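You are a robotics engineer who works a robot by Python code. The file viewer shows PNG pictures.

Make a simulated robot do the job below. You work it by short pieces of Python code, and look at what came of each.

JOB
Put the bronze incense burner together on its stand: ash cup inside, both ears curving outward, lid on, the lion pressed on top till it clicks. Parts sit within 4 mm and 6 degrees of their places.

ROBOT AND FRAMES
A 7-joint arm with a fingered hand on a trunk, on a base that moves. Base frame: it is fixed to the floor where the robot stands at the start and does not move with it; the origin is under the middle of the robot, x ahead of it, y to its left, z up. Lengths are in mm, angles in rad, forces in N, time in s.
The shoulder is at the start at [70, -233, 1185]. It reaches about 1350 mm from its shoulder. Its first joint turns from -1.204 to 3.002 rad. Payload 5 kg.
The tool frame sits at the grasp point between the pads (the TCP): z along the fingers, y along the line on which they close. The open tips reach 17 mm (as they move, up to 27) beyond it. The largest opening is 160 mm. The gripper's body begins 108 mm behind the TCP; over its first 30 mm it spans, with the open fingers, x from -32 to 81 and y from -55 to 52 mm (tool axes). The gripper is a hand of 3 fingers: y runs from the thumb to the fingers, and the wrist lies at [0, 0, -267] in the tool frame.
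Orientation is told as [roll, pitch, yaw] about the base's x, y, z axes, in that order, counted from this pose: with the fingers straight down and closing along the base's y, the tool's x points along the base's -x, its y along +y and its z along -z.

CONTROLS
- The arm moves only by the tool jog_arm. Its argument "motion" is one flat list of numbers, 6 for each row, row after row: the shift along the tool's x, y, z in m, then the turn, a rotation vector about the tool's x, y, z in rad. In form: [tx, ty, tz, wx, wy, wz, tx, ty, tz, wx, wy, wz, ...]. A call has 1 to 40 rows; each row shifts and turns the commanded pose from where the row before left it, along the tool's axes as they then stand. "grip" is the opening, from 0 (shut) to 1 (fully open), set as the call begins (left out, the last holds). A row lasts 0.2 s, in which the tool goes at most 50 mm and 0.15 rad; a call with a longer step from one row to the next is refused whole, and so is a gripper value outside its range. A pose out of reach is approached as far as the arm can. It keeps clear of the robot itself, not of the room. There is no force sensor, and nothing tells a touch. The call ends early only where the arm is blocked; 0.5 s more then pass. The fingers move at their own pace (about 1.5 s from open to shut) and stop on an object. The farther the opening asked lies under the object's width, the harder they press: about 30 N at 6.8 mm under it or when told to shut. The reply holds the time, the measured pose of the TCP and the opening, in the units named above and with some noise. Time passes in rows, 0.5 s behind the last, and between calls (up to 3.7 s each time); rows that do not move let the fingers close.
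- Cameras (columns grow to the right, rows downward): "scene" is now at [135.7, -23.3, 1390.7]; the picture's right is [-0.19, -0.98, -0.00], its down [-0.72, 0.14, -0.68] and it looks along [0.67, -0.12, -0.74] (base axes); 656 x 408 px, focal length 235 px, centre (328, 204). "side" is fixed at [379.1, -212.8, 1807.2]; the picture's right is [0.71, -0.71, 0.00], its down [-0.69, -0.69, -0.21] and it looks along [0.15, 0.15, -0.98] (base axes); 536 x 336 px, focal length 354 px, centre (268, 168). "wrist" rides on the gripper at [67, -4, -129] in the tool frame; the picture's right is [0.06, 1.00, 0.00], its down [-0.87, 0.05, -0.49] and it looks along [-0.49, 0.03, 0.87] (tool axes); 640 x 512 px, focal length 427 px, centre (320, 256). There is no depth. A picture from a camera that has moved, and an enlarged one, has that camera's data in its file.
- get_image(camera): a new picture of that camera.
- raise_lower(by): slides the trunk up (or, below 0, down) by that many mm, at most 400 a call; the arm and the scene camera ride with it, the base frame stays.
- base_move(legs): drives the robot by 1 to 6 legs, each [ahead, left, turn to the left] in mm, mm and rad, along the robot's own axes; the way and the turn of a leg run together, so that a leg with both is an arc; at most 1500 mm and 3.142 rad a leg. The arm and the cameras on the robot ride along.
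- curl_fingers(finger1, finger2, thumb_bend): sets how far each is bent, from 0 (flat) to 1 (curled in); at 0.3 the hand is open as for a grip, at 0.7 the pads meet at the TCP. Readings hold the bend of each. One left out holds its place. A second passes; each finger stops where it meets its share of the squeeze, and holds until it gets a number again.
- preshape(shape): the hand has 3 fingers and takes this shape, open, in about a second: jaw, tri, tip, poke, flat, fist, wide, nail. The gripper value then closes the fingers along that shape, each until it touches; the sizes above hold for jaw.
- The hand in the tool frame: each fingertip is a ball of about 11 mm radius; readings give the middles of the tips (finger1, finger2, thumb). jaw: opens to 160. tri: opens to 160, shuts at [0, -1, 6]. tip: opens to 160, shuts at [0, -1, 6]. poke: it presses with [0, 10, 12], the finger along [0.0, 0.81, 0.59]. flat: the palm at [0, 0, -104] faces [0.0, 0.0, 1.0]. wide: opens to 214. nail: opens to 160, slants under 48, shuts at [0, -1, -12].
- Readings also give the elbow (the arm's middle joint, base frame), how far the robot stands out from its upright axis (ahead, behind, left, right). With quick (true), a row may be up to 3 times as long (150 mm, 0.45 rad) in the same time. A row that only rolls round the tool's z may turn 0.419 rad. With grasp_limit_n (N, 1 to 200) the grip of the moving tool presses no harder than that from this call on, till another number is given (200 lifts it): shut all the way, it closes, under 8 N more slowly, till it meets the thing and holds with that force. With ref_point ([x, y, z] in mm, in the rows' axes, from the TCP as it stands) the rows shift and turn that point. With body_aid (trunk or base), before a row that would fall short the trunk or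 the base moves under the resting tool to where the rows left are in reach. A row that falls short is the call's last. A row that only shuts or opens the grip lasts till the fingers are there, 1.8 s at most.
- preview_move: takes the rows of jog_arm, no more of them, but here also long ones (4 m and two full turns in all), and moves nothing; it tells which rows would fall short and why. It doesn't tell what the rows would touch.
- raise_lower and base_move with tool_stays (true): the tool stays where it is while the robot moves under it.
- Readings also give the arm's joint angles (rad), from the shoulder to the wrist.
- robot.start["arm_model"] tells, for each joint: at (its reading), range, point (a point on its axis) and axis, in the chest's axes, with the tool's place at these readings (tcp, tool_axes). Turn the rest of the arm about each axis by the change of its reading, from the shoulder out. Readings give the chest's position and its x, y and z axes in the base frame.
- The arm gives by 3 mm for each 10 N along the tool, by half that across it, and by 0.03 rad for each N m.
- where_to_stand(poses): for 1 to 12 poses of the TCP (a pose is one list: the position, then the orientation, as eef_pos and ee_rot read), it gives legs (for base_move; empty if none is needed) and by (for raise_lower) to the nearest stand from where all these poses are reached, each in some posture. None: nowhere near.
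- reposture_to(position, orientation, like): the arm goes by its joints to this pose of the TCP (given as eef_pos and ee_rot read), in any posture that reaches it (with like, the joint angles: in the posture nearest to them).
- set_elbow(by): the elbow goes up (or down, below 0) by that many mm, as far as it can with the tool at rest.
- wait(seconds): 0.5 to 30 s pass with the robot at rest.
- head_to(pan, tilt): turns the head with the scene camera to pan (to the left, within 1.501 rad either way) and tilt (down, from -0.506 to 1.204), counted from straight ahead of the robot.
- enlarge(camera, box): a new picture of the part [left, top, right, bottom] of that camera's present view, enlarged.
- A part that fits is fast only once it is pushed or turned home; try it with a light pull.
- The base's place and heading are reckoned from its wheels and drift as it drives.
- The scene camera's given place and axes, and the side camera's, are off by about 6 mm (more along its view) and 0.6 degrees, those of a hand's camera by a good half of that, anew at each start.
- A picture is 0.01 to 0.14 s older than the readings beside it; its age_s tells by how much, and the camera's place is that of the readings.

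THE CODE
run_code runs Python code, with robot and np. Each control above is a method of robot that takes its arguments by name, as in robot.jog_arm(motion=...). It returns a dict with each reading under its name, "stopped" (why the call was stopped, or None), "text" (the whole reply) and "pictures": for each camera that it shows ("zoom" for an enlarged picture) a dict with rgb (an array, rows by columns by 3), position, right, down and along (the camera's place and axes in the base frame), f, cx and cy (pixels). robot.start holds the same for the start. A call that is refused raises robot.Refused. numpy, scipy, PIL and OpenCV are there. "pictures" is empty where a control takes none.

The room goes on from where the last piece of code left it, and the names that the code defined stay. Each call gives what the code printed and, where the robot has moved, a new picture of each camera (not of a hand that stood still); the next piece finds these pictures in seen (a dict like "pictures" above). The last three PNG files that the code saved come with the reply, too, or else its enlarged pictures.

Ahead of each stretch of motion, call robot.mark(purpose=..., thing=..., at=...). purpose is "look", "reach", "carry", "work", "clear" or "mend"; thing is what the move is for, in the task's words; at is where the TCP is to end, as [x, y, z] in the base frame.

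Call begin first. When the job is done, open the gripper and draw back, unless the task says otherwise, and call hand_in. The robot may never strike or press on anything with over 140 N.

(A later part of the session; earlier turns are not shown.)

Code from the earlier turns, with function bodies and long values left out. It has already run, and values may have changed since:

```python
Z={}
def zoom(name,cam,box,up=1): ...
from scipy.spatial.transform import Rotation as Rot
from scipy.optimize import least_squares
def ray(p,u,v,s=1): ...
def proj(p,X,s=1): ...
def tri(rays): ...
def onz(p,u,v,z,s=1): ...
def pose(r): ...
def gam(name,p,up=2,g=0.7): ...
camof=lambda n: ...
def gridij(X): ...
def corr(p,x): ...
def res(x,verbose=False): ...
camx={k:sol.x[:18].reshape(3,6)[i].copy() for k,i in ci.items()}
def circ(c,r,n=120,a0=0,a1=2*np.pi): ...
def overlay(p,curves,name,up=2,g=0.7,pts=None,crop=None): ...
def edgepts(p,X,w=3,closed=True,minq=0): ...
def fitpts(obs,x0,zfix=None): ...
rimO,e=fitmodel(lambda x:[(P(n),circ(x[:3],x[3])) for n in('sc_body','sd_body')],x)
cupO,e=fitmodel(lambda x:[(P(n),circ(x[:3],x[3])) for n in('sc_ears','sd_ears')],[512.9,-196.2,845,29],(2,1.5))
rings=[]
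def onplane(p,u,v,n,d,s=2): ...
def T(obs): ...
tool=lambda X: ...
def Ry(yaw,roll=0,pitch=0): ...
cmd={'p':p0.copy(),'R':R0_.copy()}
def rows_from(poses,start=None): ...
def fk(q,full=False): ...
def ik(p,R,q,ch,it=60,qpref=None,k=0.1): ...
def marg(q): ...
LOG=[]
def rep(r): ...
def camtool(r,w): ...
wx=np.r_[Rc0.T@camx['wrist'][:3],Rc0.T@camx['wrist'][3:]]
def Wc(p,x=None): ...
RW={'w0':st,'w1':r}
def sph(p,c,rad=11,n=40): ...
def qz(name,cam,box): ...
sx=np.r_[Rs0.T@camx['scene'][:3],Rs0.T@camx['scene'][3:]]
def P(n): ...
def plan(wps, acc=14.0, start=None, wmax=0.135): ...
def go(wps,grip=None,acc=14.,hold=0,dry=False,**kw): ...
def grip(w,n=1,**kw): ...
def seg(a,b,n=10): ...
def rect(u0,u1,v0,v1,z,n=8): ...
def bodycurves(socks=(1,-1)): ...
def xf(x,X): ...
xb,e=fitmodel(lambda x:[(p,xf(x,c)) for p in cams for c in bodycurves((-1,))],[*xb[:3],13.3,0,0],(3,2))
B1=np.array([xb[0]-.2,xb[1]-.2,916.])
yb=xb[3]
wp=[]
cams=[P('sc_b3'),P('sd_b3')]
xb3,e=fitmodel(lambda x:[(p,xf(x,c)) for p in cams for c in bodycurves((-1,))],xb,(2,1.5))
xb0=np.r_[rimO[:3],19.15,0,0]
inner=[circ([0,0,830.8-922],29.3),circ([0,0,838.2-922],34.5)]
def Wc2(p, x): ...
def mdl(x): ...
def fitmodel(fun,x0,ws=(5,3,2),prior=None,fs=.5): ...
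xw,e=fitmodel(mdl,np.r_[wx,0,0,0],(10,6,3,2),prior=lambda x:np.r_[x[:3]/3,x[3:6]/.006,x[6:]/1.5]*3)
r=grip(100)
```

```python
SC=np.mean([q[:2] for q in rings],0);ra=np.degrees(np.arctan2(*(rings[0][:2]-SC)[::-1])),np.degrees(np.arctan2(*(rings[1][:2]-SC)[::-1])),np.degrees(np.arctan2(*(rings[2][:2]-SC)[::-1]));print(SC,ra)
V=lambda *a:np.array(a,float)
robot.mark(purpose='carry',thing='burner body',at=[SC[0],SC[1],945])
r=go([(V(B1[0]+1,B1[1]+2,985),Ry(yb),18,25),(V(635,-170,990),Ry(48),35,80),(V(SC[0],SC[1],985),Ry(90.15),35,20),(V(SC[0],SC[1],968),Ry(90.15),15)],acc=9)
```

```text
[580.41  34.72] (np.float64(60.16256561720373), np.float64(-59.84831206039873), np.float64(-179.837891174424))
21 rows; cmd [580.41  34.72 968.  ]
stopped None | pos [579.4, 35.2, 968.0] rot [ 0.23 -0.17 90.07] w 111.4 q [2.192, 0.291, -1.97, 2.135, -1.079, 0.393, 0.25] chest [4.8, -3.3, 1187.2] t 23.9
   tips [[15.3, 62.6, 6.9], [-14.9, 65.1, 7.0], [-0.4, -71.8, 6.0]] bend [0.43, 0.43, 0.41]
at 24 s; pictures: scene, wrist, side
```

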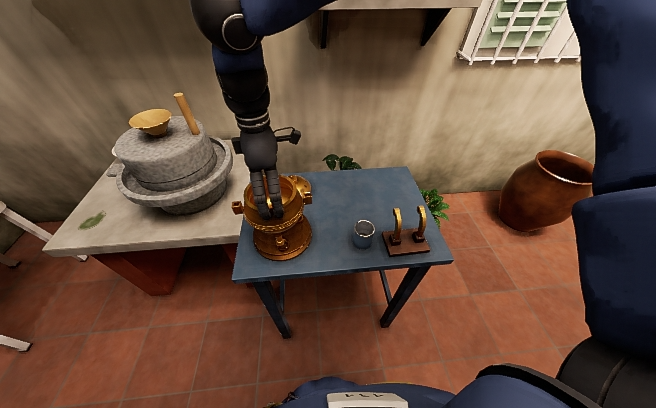

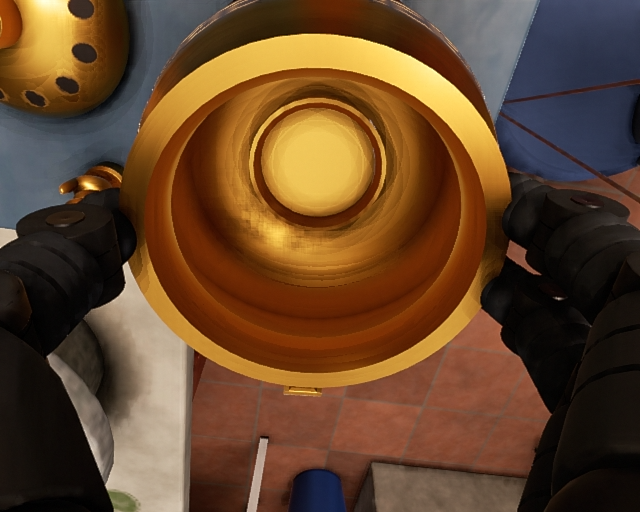

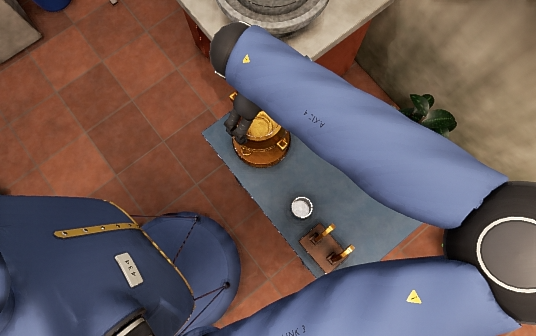

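```python
Z['w5']=seen['wrist'];RW['w5']=r
def P(n):
    c=camof(n)
    return Wc2(Z[n],xw) if c=='wrist' else Wc(Z[n],sx) if c=='scene' else corr(Z[n],camx['side'])
qz('sc_b5','scene',[210,168,345,262]);qz('sd_b5','side',[205,85,325,170]);qz('sc_f5','scene',[240,215,325,263])
cams=[P('sc_b5'),P('sd_b5'),P('w5')]
x0=[*SC,974,90.15,0,0]
xb5,e=fitmodel(lambda x:[(p,xf(x,c)) for p in cams[:2] for c in bodycurves()],x0,(8,5,3,2));print('fixed',xb5,e)
xw5,e=fitmodel(lambda x:[(cams[2],xf(x,c)) for c in bodycurves((1,))[:2]+bodycurves((1,))[3:4]+inner],xb5,(8,5,3,2),prior=lambda x:[(x[3]-xb5[3])*10]);print('wrist',xw5,e)
feet=np.array([[58.3*np.cos(a),58.3*np.sin(a),-142+8] for a in np.radians([90,210,330])])
print(xf(xb5,feet),np.array(rings))
for rr_ in rings[2:]:
    x,e=fitmodel(lambda x:[(P('sc_f5'),circ([x[0],x[1],rr_[2]],rr_[3],40,2,4.3))],rr_[:2],(3,2));print(x-rr_[:2],e)
overlay(cams[0],[xf(xb5,c) for c in bodycurves()]+[circ(q,17.6,40) for q in rings]+[sph(cams[0],f,10.5) for f in xf(xb5,feet)],'a');overlay(cams[1],[xf(xb5,c) for c in bodycurves()],'b');gam('c',Z['sc_f5'],2,.55)
```

```text
fixed [579.91  39.49 972.72  89.46  -0.03   0.37] 0.3219250203943328
wrist [580.01  40.38 972.02  89.46  -0.44   0.5 ] 0.18866876607492605
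[[520.76  39.97 839.1 ]
 [607.73 -11.34 838.56]
 [608.68  89.64 838.51]] [[609.39  85.25 818.03  17.6 ]
 [609.67 -15.64 818.01  17.6 ]
 [522.17  34.56 817.94  17.6 ]]
[-0.03 -0.01] 0.006010819396020871
at 24 s; pictures: a.png, b.png, c.png
```

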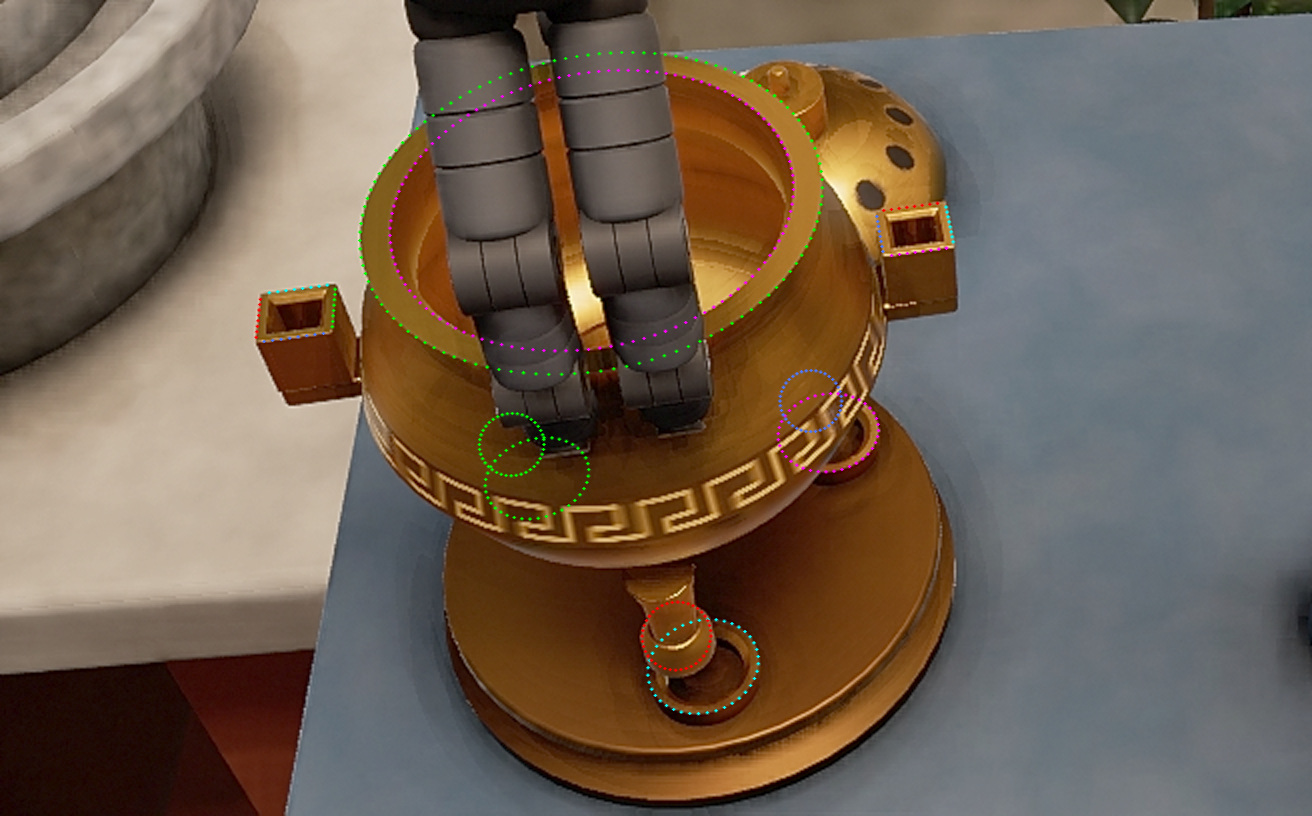

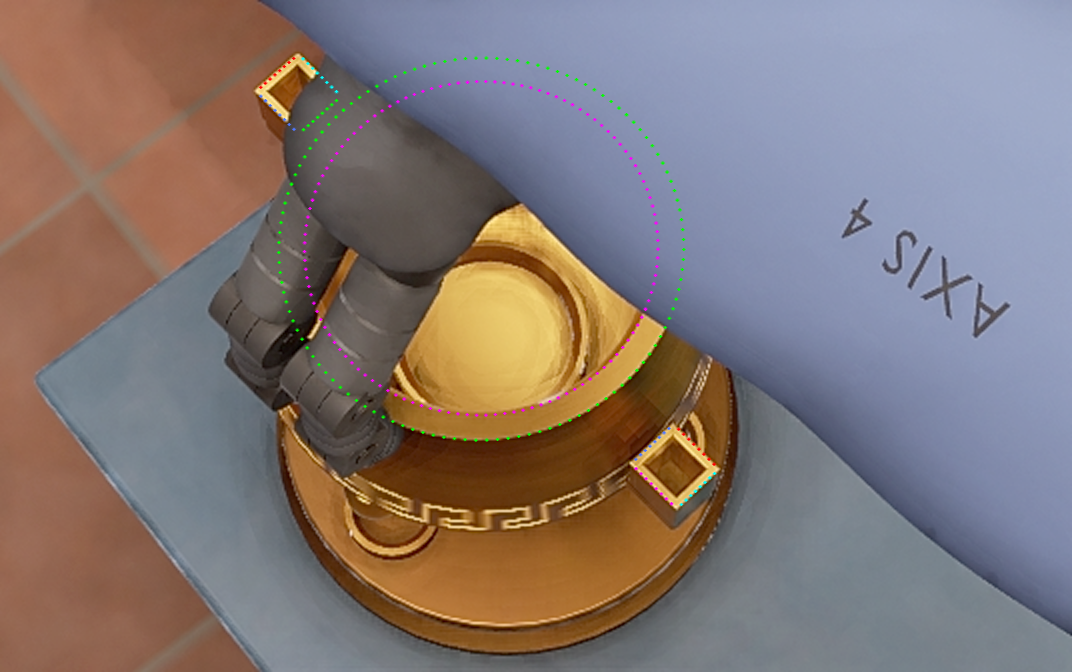

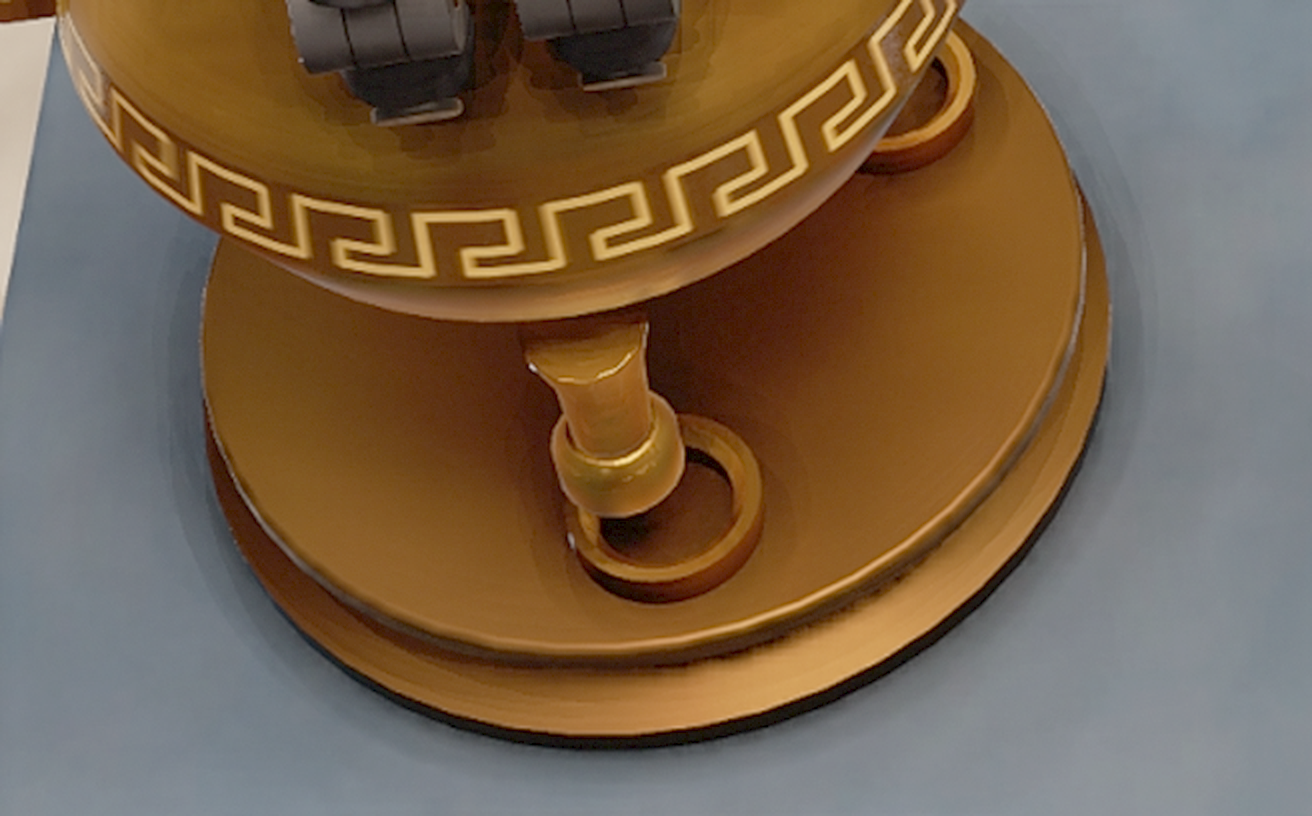

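```python
t=cmd['p']+V(1.1,-4.8,0);Rr=Ry(90.85)
robot.mark(purpose='carry',thing='burner body',at=[t[0],t[1],946.5])
r=go([(V(t[0],t[1],962),Rr,8,3),(V(t[0],t[1],946.5),Rr,5)],acc=5)
Z['w6']=seen['wrist'];RW['w6']=r
qz('sc_b6','scene',[210,172,345,266]);qz('sd_b6','side',[205,85,325,170]);qz('sc_f6','scene',[240,215,325,263])
cams=[P('sc_b6'),P('sd_b6'),P('w6')]
xb6,e=fitmodel(lambda x:[(p,xf(x,c)) for p in cams[:2] for c in bodycurves()],[*SC,952.5,90.15,0,0],(6,3,2));print('fixed',xb6,e)
overlay(cams[0],[xf(xb6,c) for c in bodycurves()]+[circ(q,17.6,40) for q in rings],'a');gam('c',Z['sc_f6'],2,.55)
```

```text
5 rows; cmd [581.51  29.92 946.5 ]
stopped None | pos [580.6, 29.8, 947.5] rot [ 0.06 -0.17 90.58] w 111.3 q [2.173, 0.295, -1.991, 2.143, -1.068, 0.36, 0.237] chest [5.3, -2.8, 1184.7] t 25.4
   tips [[15.2, 65.1, 6.2], [-14.9, 65.1, 7.0], [-0.4, -71.8, 6.0]] bend [0.43, 0.43, 0.42]
fixed [581.45  33.2  952.34  89.93   0.01   0.3 ] 0.3636609942030994
at 25 s; pictures: scene, wrist, side, a.png, c.png
```

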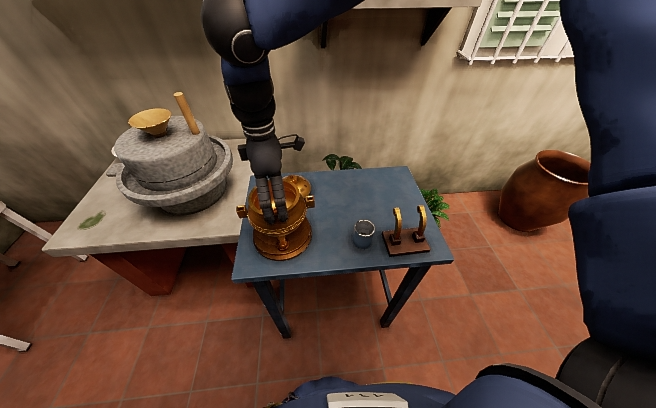

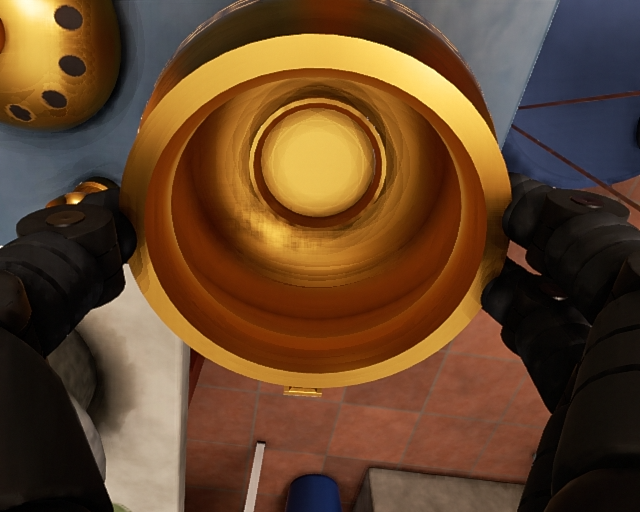

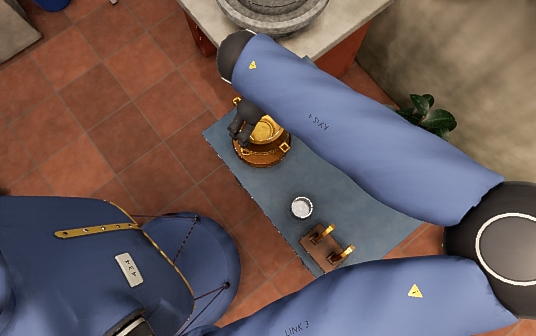

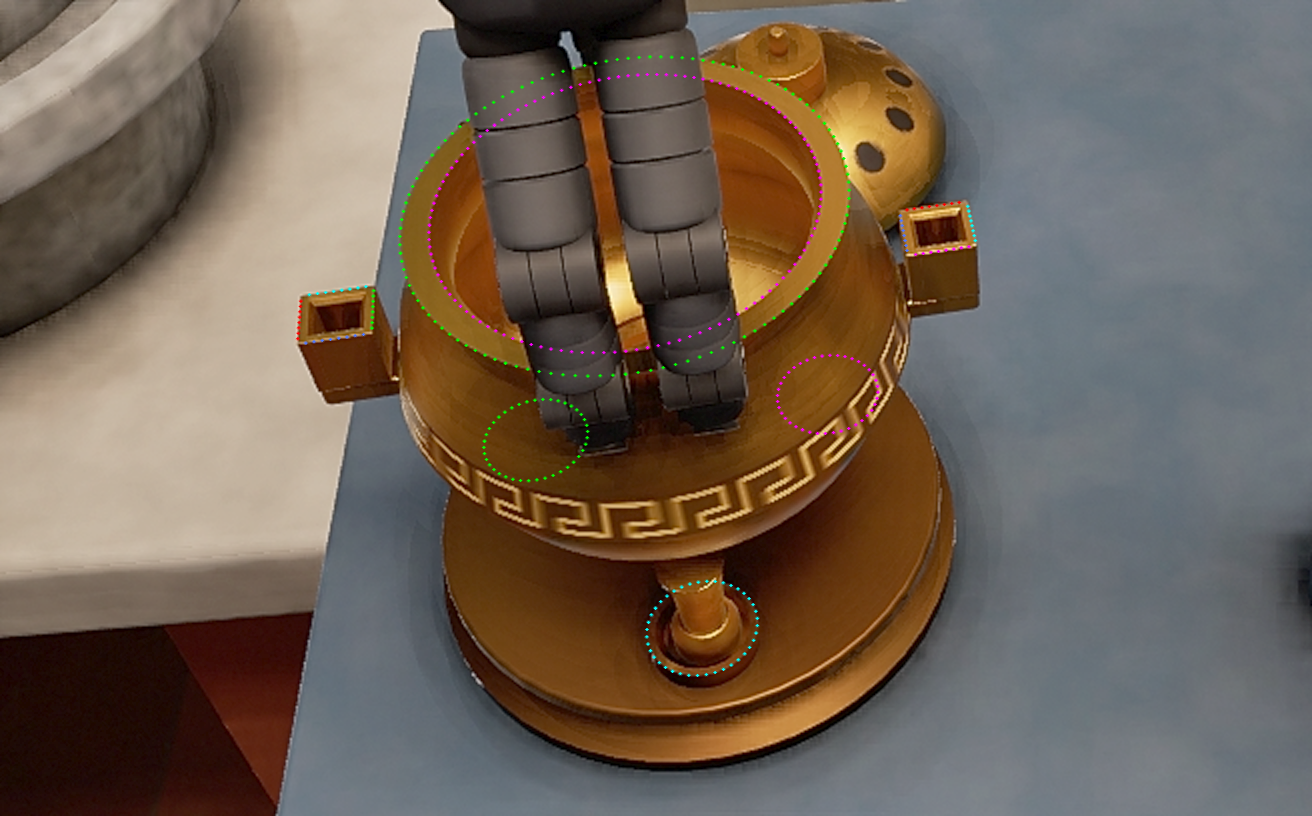

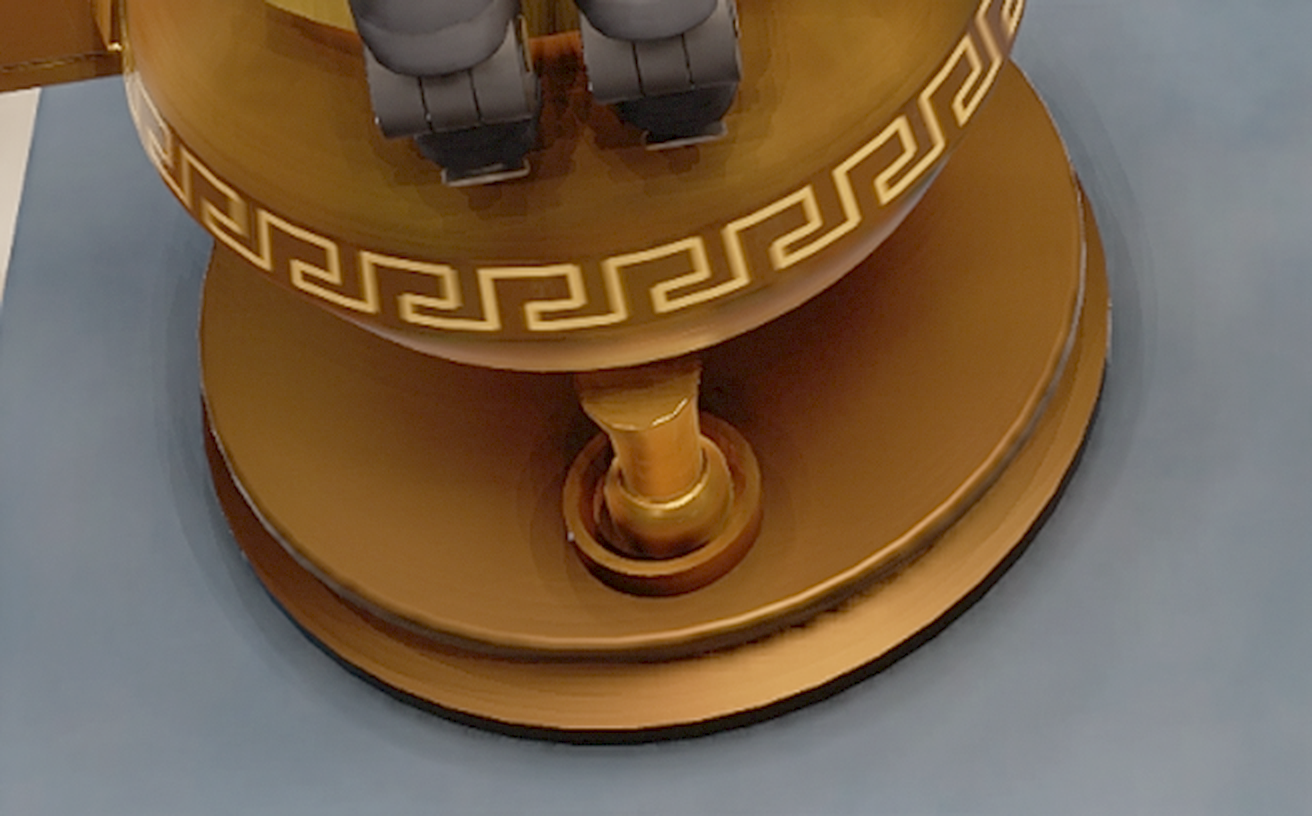

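```python
r4=LOG[-3];print(r4['gripper_width'],r4['fingertips'])
pp=V(645.3,-354.9,916.6);RR=Ry(13.9)
for nm,n,(u,v),xx in [('f mid','sc_b3',(555,402),27),('f dist','sc_b3',(490,505),26),('t mid','sc_b3',(877,266),17),('t dist','sc_b3',(874,341),13),
                      ('f mid','sc_b4',(552,398),27),('f dist','sc_b4',(518,497),26),('t mid','sc_b4',(890,254),17),('t dist','sc_b4',(847,350),13)]:
    X=onplane(P(n),u,v,RR[:,0],(pp+RR[:,0]*xx)@RR[:,0]);print(n,nm,RR.T@(X-pp))
```

```text
111.6 [[15.5, 63.9, 5.9], [-16.0, 64.7, 6.7], [-0.4, -71.8, 6.0]]
sc_b3 f mid [ 27.    72.89 -59.21]
sc_b3 f dist [ 26.    88.31 -21.28]
sc_b3 t mid [ 17.   -64.09 -61.99]
sc_b3 t dist [ 13.   -82.91 -22.07]
sc_b4 f mid [ 27.    74.15 -61.1 ]
sc_b4 f dist [ 26.    76.75 -20.19]
sc_b4 t mid [ 17.   -68.65 -65.21]
sc_b4 t dist [ 13.   -71.18 -21.83]
at 25 s; pictures: none, as the robot has not moved
```

```python
robot.mark(purpose='clear',thing='burner body',at=[581,30,990])
r=grip(160)
CU=np.array([512.7,-196.1,0])
robot.mark(purpose='reach',thing='ash cup',at=[512.7,-196.1,850])
r=go([(V(581.5,28,995),Ry(90),25,25),(V(535,-120,985),Ry(90),40,50),(CU+[0,0,915],Ry(90),35)])
Z['w7']=seen['wrist'];RW['w7']=r
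qz('sc_b7','scene',[210,172,345,266]);qz('sd_b7','side',[205,85,325,170]);qz('sc_c7','scene',[320,160,440,256])
cams=[P('sc_b7'),P('sd_b7')]
xb7,e=fitmodel(lambda x:[(p,xf(x,c)) for p in cams[:2] for c in bodycurves()],xb6,(4,3,2));print('fixed',xb7,e)
overlay(cams[0],[xf(xb7,c) for c in bodycurves()]+[circ(q,17.6,40) for q in rings],'a');overlay(cams[1],[xf(xb7,c) for c in bodycurves()+inner],'b');overlay(P('w7'),[xf(xb7,c) for c in bodycurves()]+[circ(cupO,cupO[3])],'c')
```

```text
stopped None | pos [581.0, 30.2, 945.3] rot [ 0.17 -0.17 90.58] w 159.3 q [2.169, 0.295, -1.991, 2.14, -1.068, 0.36, 0.236] chest [5.1, -2.8, 1185.1] t 26.7
   tips [[14.4, 91.0, 6.2], [-14.2, 91.2, 7.0], [0.4, -90.8, 5.1]] bend [0.3, 0.3, 0.3]
11 rows; cmd [ 512.7 -196.1  915. ]
stopped None | pos [510.8, -194.5, 915.2] rot [ 0.11 -0.11 90.07] w 159.3 q [2.243, 0.716, -2.152, 2.443, -1.131, 0.236, 0.061] chest [4.0, -4.8, 1185.0] t 29.4
   tips [[14.4, 91.0, 6.2], [-14.2, 91.2, 7.0], [0.3, -92.5, 5.3]] bend [0.3, 0.3, 0.3]
fixed [580.8   33.31 952.09  89.96   0.04  -0.07] 0.1980447623710297
at 29 s; pictures: scene, wrist, side, a.png, b.png, c.png
```

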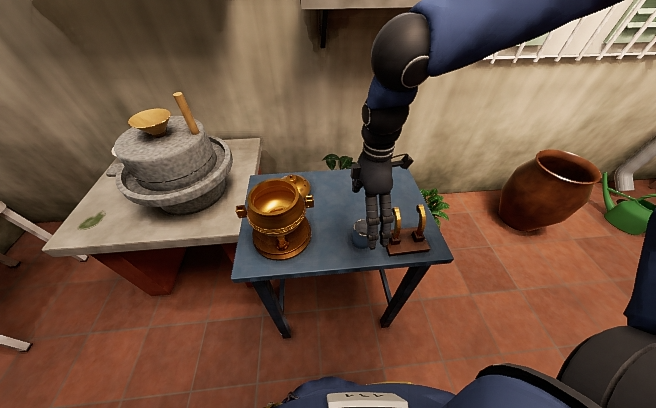

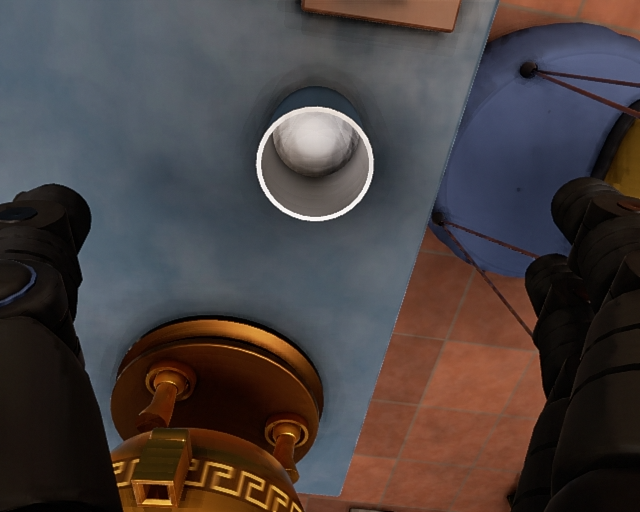

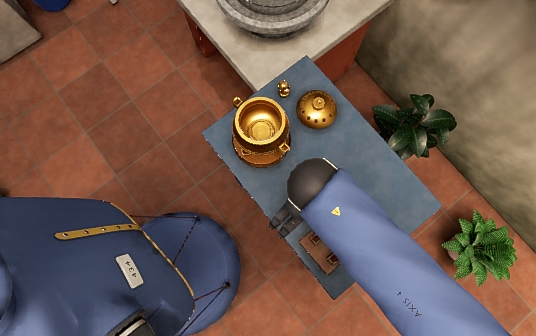

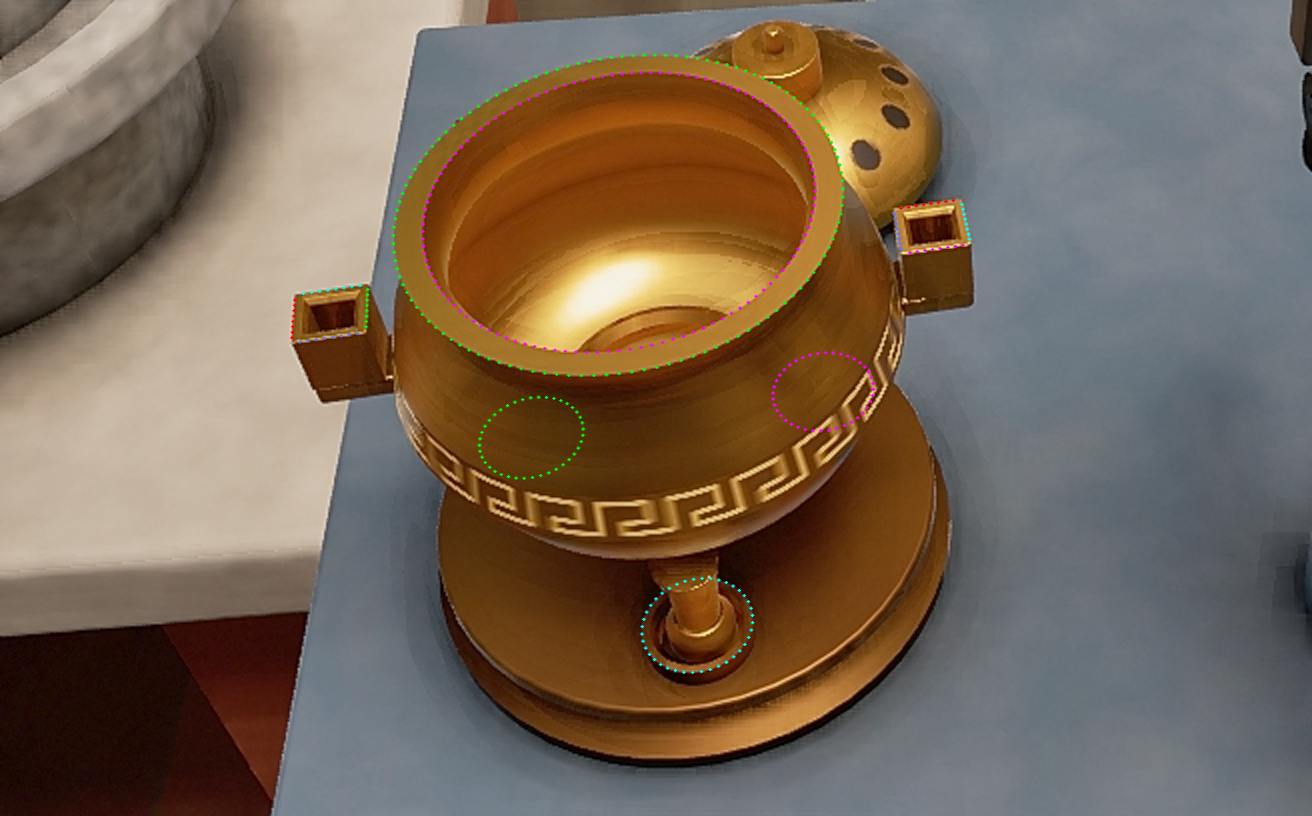

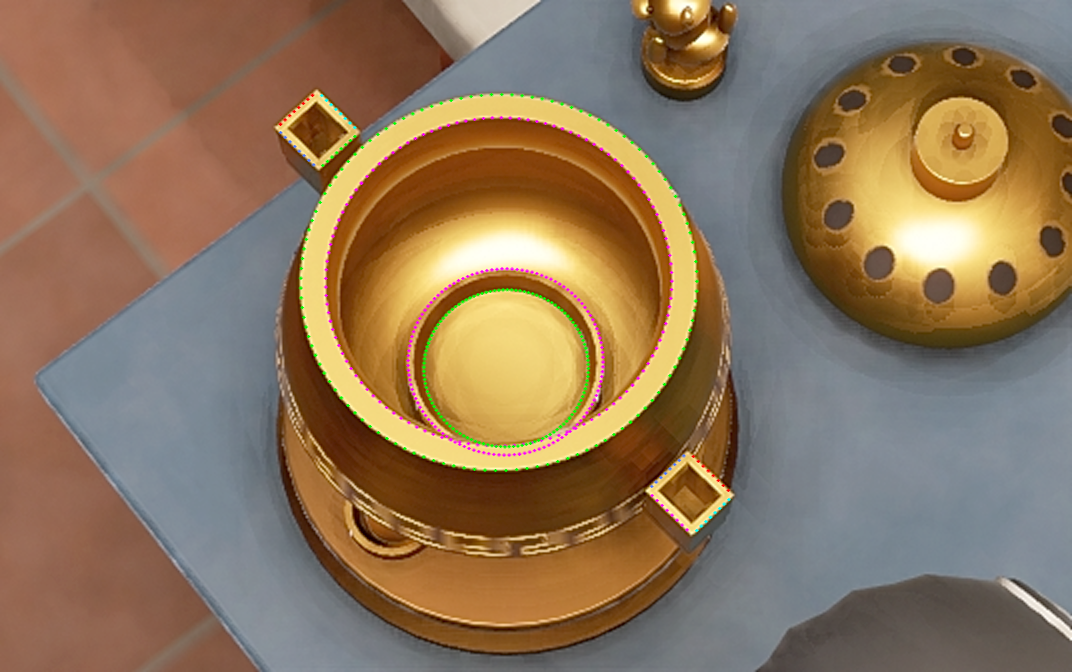

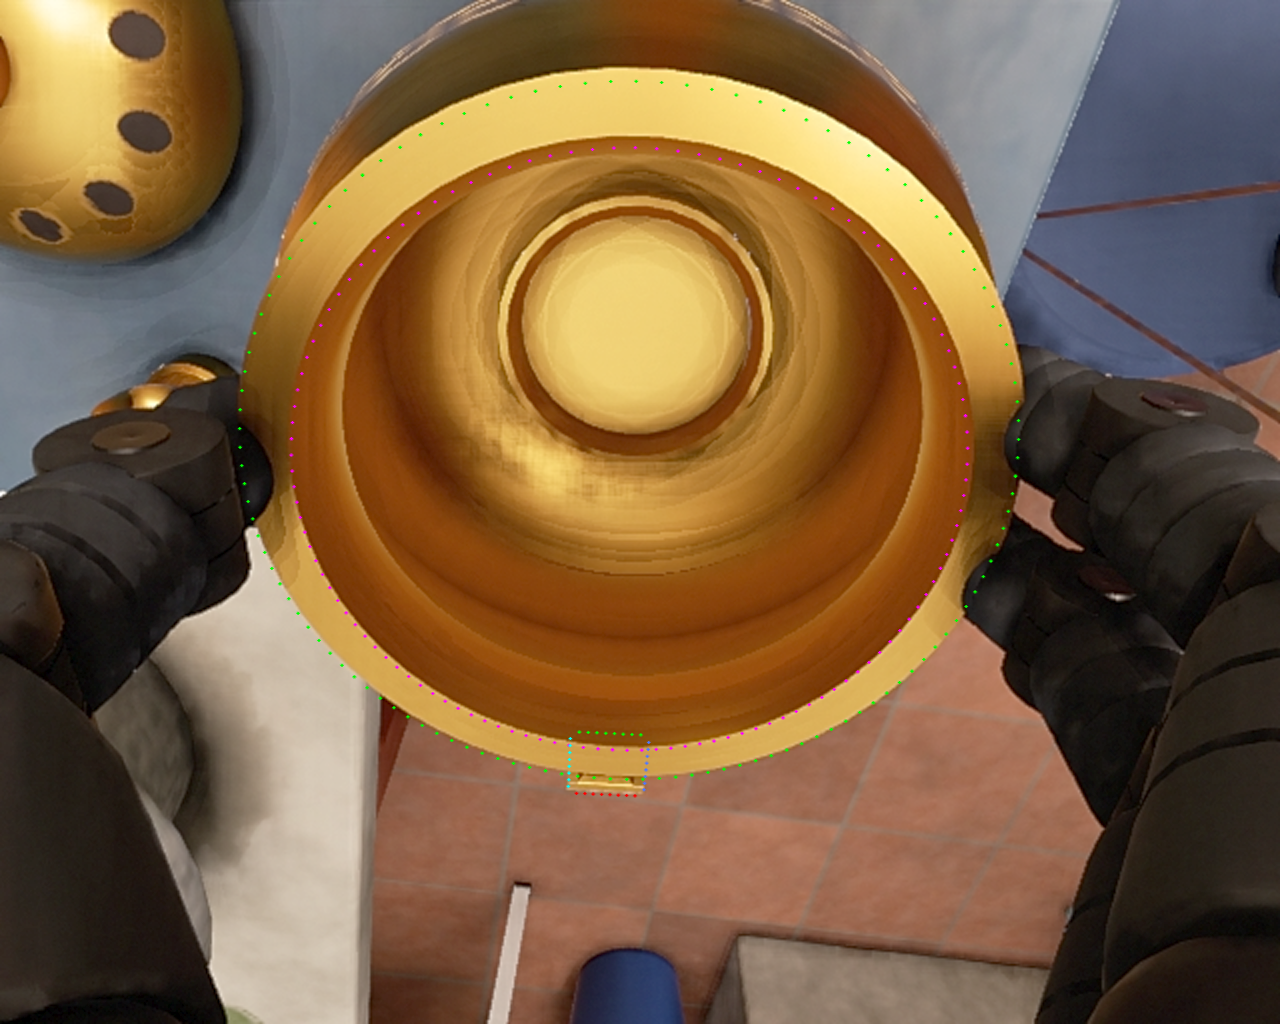

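```python
Z['w6']=Z['w7'];Z['w7']=seen['wrist']
print(r['pictures'].keys())
robot.mark(purpose='reach',thing='ash cup',at=[512.7,-196.1,858])
r=robot.curl_fingers(finger1=0.1,finger2=0.1,thumb_bend=0.1);rep(r);print(r['text'])
```

```text
dict_keys([])
stopped None | pos [510.8, -194.7, 914.9] rot [ 0.11  0.   90.07] w 210.8 q [2.241, 0.716, -2.152, 2.443, -1.133, 0.236, 0.061] chest [4.0, -4.8, 1185.0] t 30.3
   tips [[14.9, 115.1, -6.3], [-14.9, 115.4, -7.7], [0.2, -110.0, -6.1]] bend [0.1, 0.11, 0.08]
clock: 30.3
eef_pos: [510.8, -194.7, 914.9]
ee_rot: [0.002, 0.0, 1.572]
gripper_width: 210.8
shape: fingers
bend: [0.1, 0.11, 0.08]
fingertips: [[14.9, 115.1, -6.3], [-14.9, 115.4, -7.7], [0.2, -110.0, -6.1]]
joint angles: [2.241, 0.716, -2.152, 2.443, -1.133, 0.236, 0.061]
elbow: [431.2, -580.5, 1444.3]
trunk travel left (down, up): [-575.0, 365.0]
robot x, y, heading: [-0.7, 3.2, -0.005]
stands out: [637.0, 280.0, 280.0, 680.0]
chest position: [4.0, -4.8, 1185.0]
chest axes: [[1.0, 0.0, -0.0036], [0.0, 1.0, 0.004], [0.0036, -0.004, 1.0]]
head pan, tilt: [-0.19, 0.824]
at 30 s; pictures: scene, wrist, side
```

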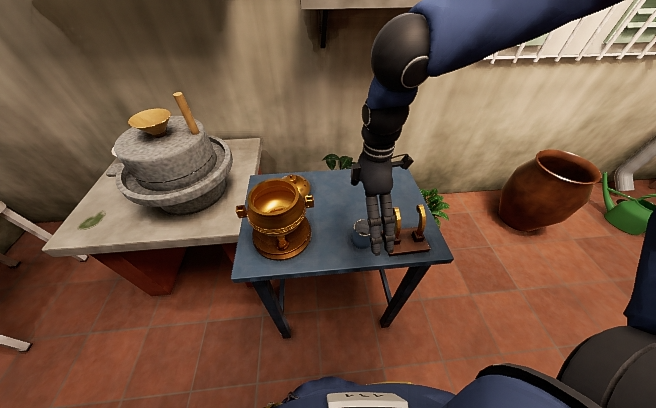

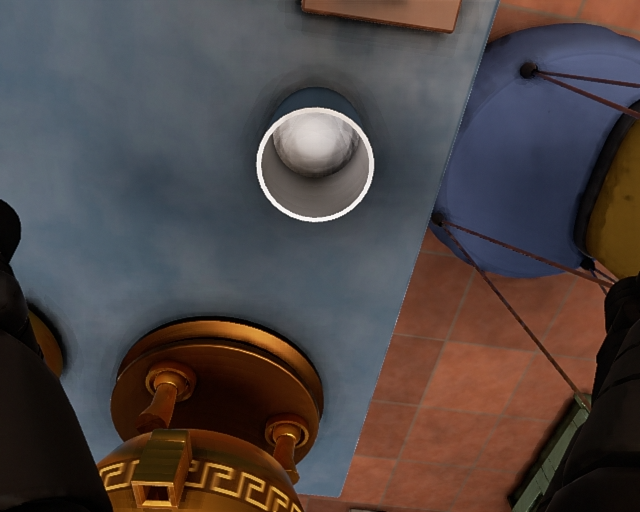

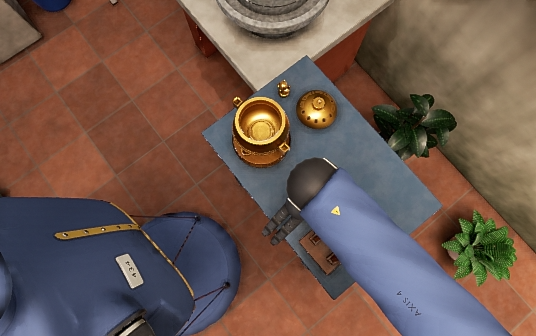

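```python
r=robot.preshape(shape='flat');rep(r);print(r['text'])
```

```text
stopped None | pos [510.7, -194.7, 914.9] rot [ 0.11  0.   90.07] w 0.1 q [2.241, 0.716, -2.152, 2.443, -1.133, 0.236, 0.061] chest [4.0, -4.8, 1185.0] t 31.2
   tips [[15.2, 31.9, 20.9], [-15.2, 31.8, 20.5], [-0.2, 25.1, 2.9]] bend [0.55, 0.55, 0.22]
clock: 31.2
eef_pos: [510.7, -194.7, 914.9]
ee_rot: [0.002, 0.0, 1.572]
gripper_width: 0.1
shape: flat
bend: [0.55, 0.55, 0.22]
fingertips: [[15.2, 31.9, 20.9], [-15.2, 31.8, 20.5], [-0.2, 25.1, 2.9]]
joint angles: [2.241, 0.716, -2.152, 2.443, -1.133, 0.236, 0.061]
elbow: [431.2, -580.5, 1444.3]
trunk travel left (down, up): [-575.0, 365.0]
robot x, y, heading: [-0.7, 3.2, -0.005]
stands out: [569.0, 280.0, 280.0, 680.0]
chest position: [4.0, -4.8, 1185.0]
chest axes: [[1.0, 0.0, -0.0036], [0.0, 1.0, 0.0039], [0.0036, -0.0039, 1.0]]
head pan, tilt: [-0.19, 0.824]
at 31 s; pictures: scene, wrist, side
```

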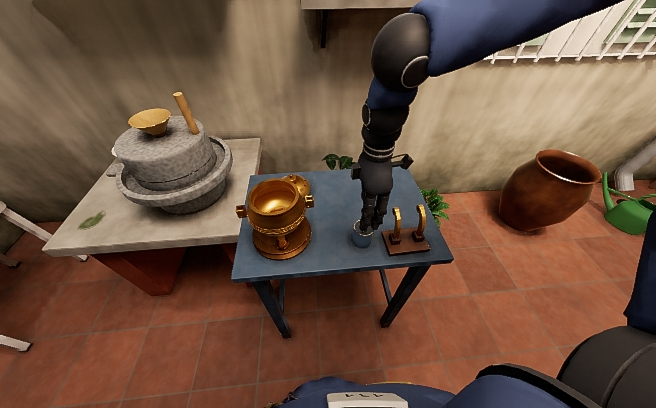

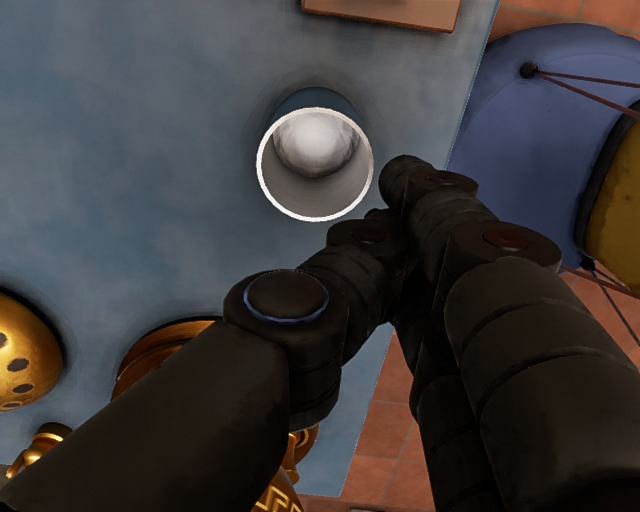

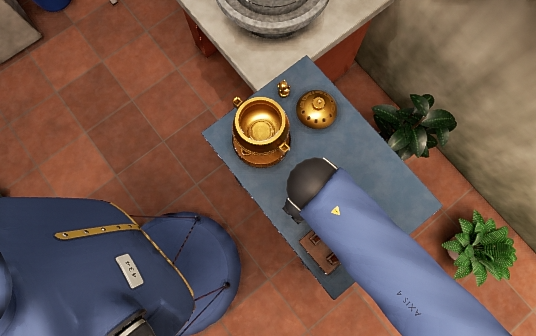

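```python
Z['w8']=seen['wrist'];RW['w8']=r
CT=np.mean([camtool(RW[n],Z[n])[0] for n in ['w0','w1','w2','w3','w5','w8']],0)
CR=Rot.from_matrix([camtool(RW[n],Z[n])[1] for n in ['w0','w1','w2','w3','w5','w8']]).mean().as_matrix();print(CT,CR)
def toolpose(w):
    R=np.c_[w['right'],w['down'],w['along']]@CR.T;return w['position']-R@CT,R
def intool(n):
    p,R=toolpose(Z[n]);q=dict(Wc(Z[n],xw[:6]))
    q['position']=R.T@(q['position']-p)
    for k in('right','down','along'):q[k]=R.T@q[k]
    return q
ex=V(1,0,0)
qz('w8z','wrist',[200,130,600,450]);qz('sc_h8','scene',[335,160,425,250])
for nm,n,(u,v),xx in [('f mid','w8',(507,238),28),('f dist','w8',(440,180),26.5),('t mid','w8',(285,295),17),('t dist','w8',(368,237),13.5),('open t dist','w3',(18,213),13.5),('open f dist','w3',(628,204),26.5),('112 f dist','w5',(587,201),26.5),('112 t dist','w5',(65,218),13.5)]:
    print(nm,onplane(intool(n),u,v,ex,xx,1))
q=intool('w8z')
overlay(q,[sph(q,np.array(t)) for t in r['fingertips']],'a',2,.5);gam('b',Z['sc_h8'],2,.5)
print(toolpose(Z['w8'])[0],cmd['p'])
p=P('w8');x,e=fitmodel(lambda x:[(p,circ(x[:3],28.19)),(p,circ(x[:3],25.94))],cupO[:3],(4,2));print(x,e)
```

```text
[  65.79   -3.52 -128.35] [[ 0.06 -0.87 -0.49]
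 [ 1.    0.05  0.03]
 [-0.   -0.49  0.87]]
f mid [ 28.    36.53 -53.95]
f dist [ 26.5   32.97 -15.49]
t mid [ 17.    -6.95 -61.66]
t dist [ 13.5   13.03 -27.44]
open t dist [ 13.5  -80.95 -24.17]
open f dist [ 26.5   79.83 -26.28]
112 f dist [ 26.5   69.2  -25.76]
112 t dist [ 13.5  -67.8  -25.67]
[ 511.66 -194.23  915.15] [ 512.7 -196.1  915. ]
[ 512.15 -195.4   845.35] 0.12428008889843763
at 31 s; pictures: a.png, b.png
```

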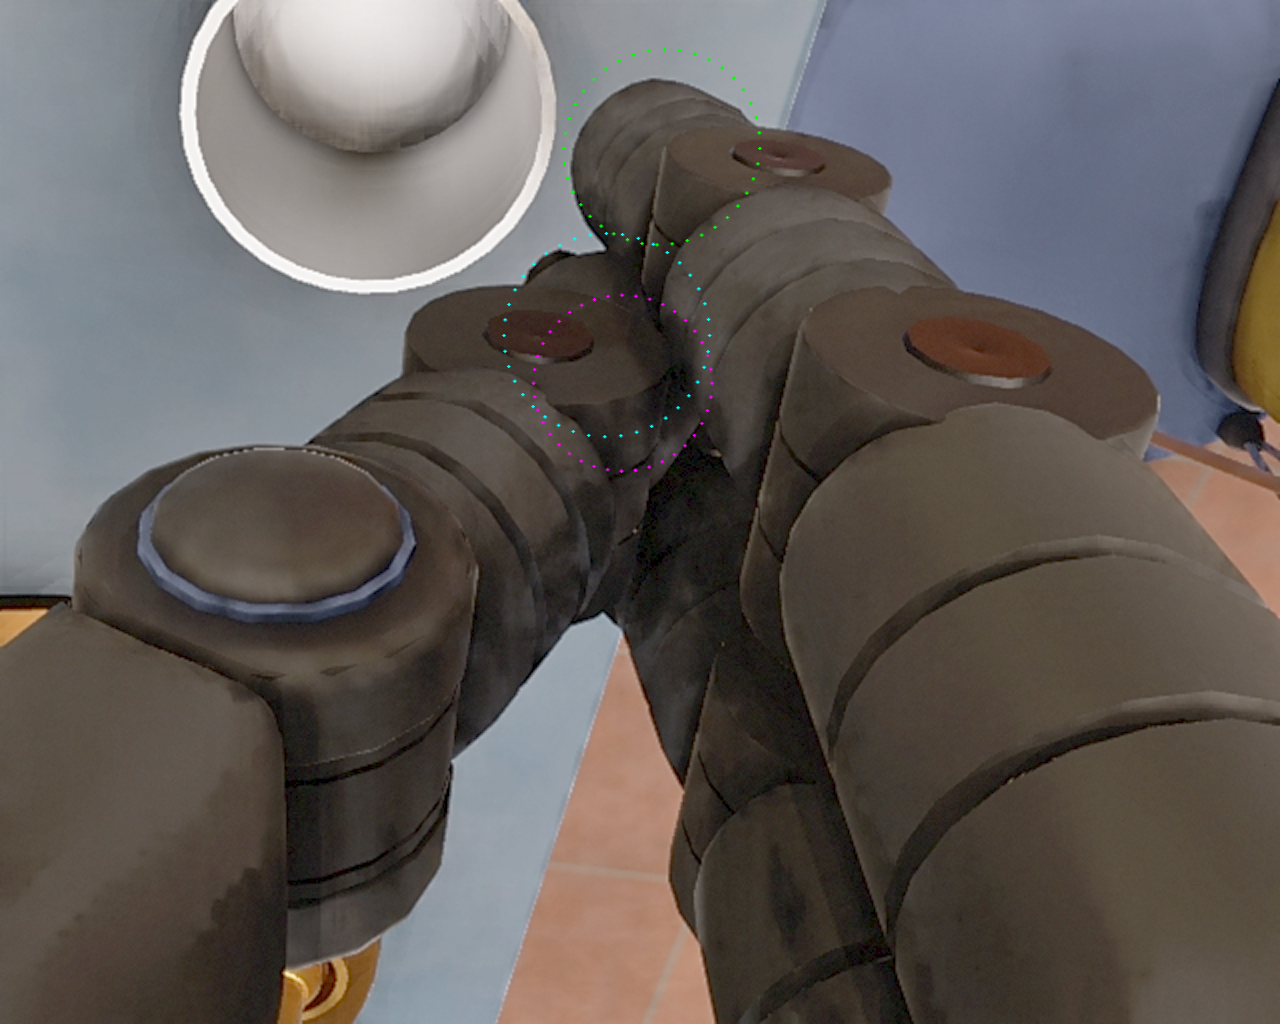

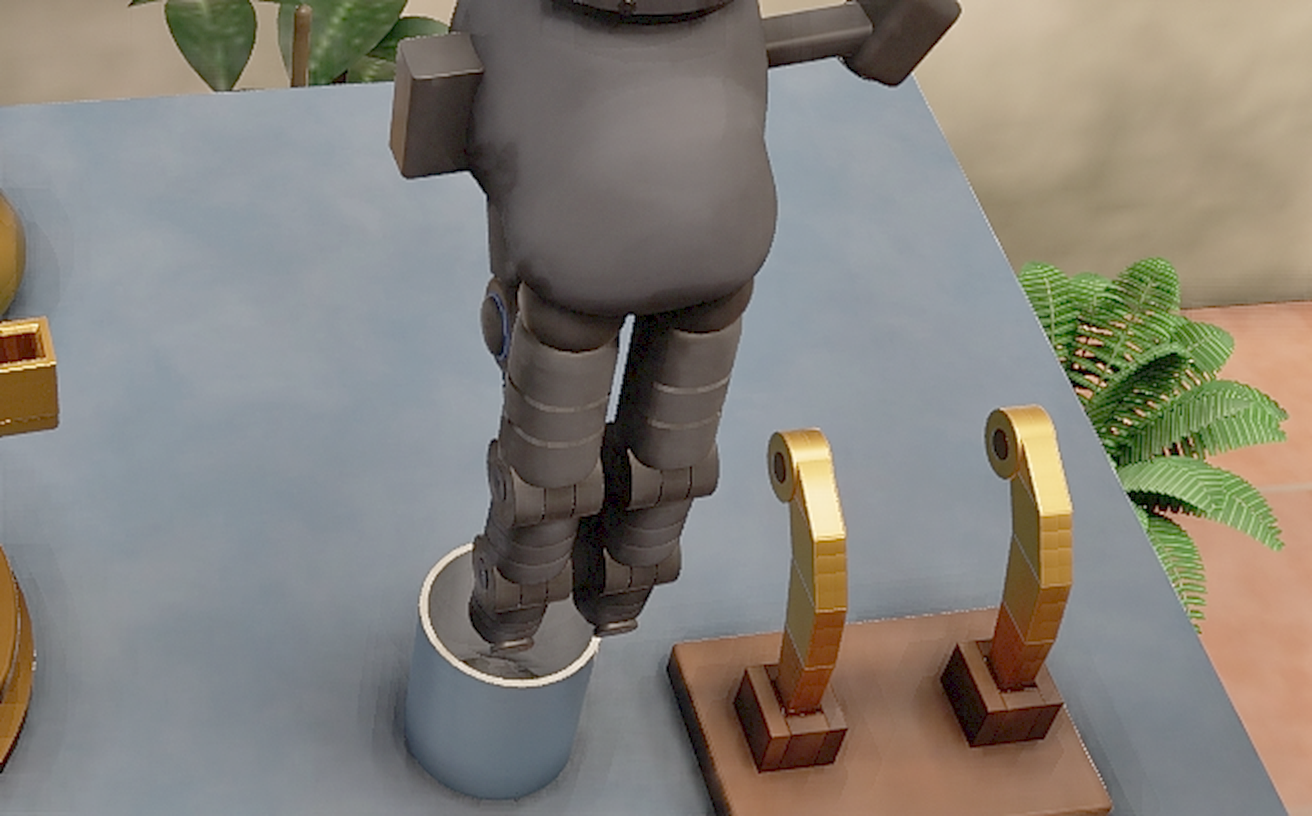

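```python
r=robot.curl_fingers(thumb_bend=0.72);rep(r);print(r['shape'])
Z['w9']=robot.get_image(camera='wrist')['pictures']['wrist'];RW['w9']=r
qz('w9z','wrist',[100,110,560,478]);q=intool('w9z')
overlay(q,[sph(q,np.array(t)) for t in r['fingertips']],'a',2,.5)
```

```text
stopped None | pos [510.8, -194.7, 914.9] rot [ 0.11  0.   90.07] w 21.7 q [2.241, 0.716, -2.152, 2.443, -1.133, 0.236, 0.061] chest [4.0, -4.8, 1185.0] t 32.5
   tips [[14.2, 17.3, 17.6], [-14.7, 17.8, 17.9], [-0.3, -16.4, 15.0]] bend [0.61, 0.61, 0.32]
fingers
at 33 s; pictures: scene, wrist, side, a.png
```

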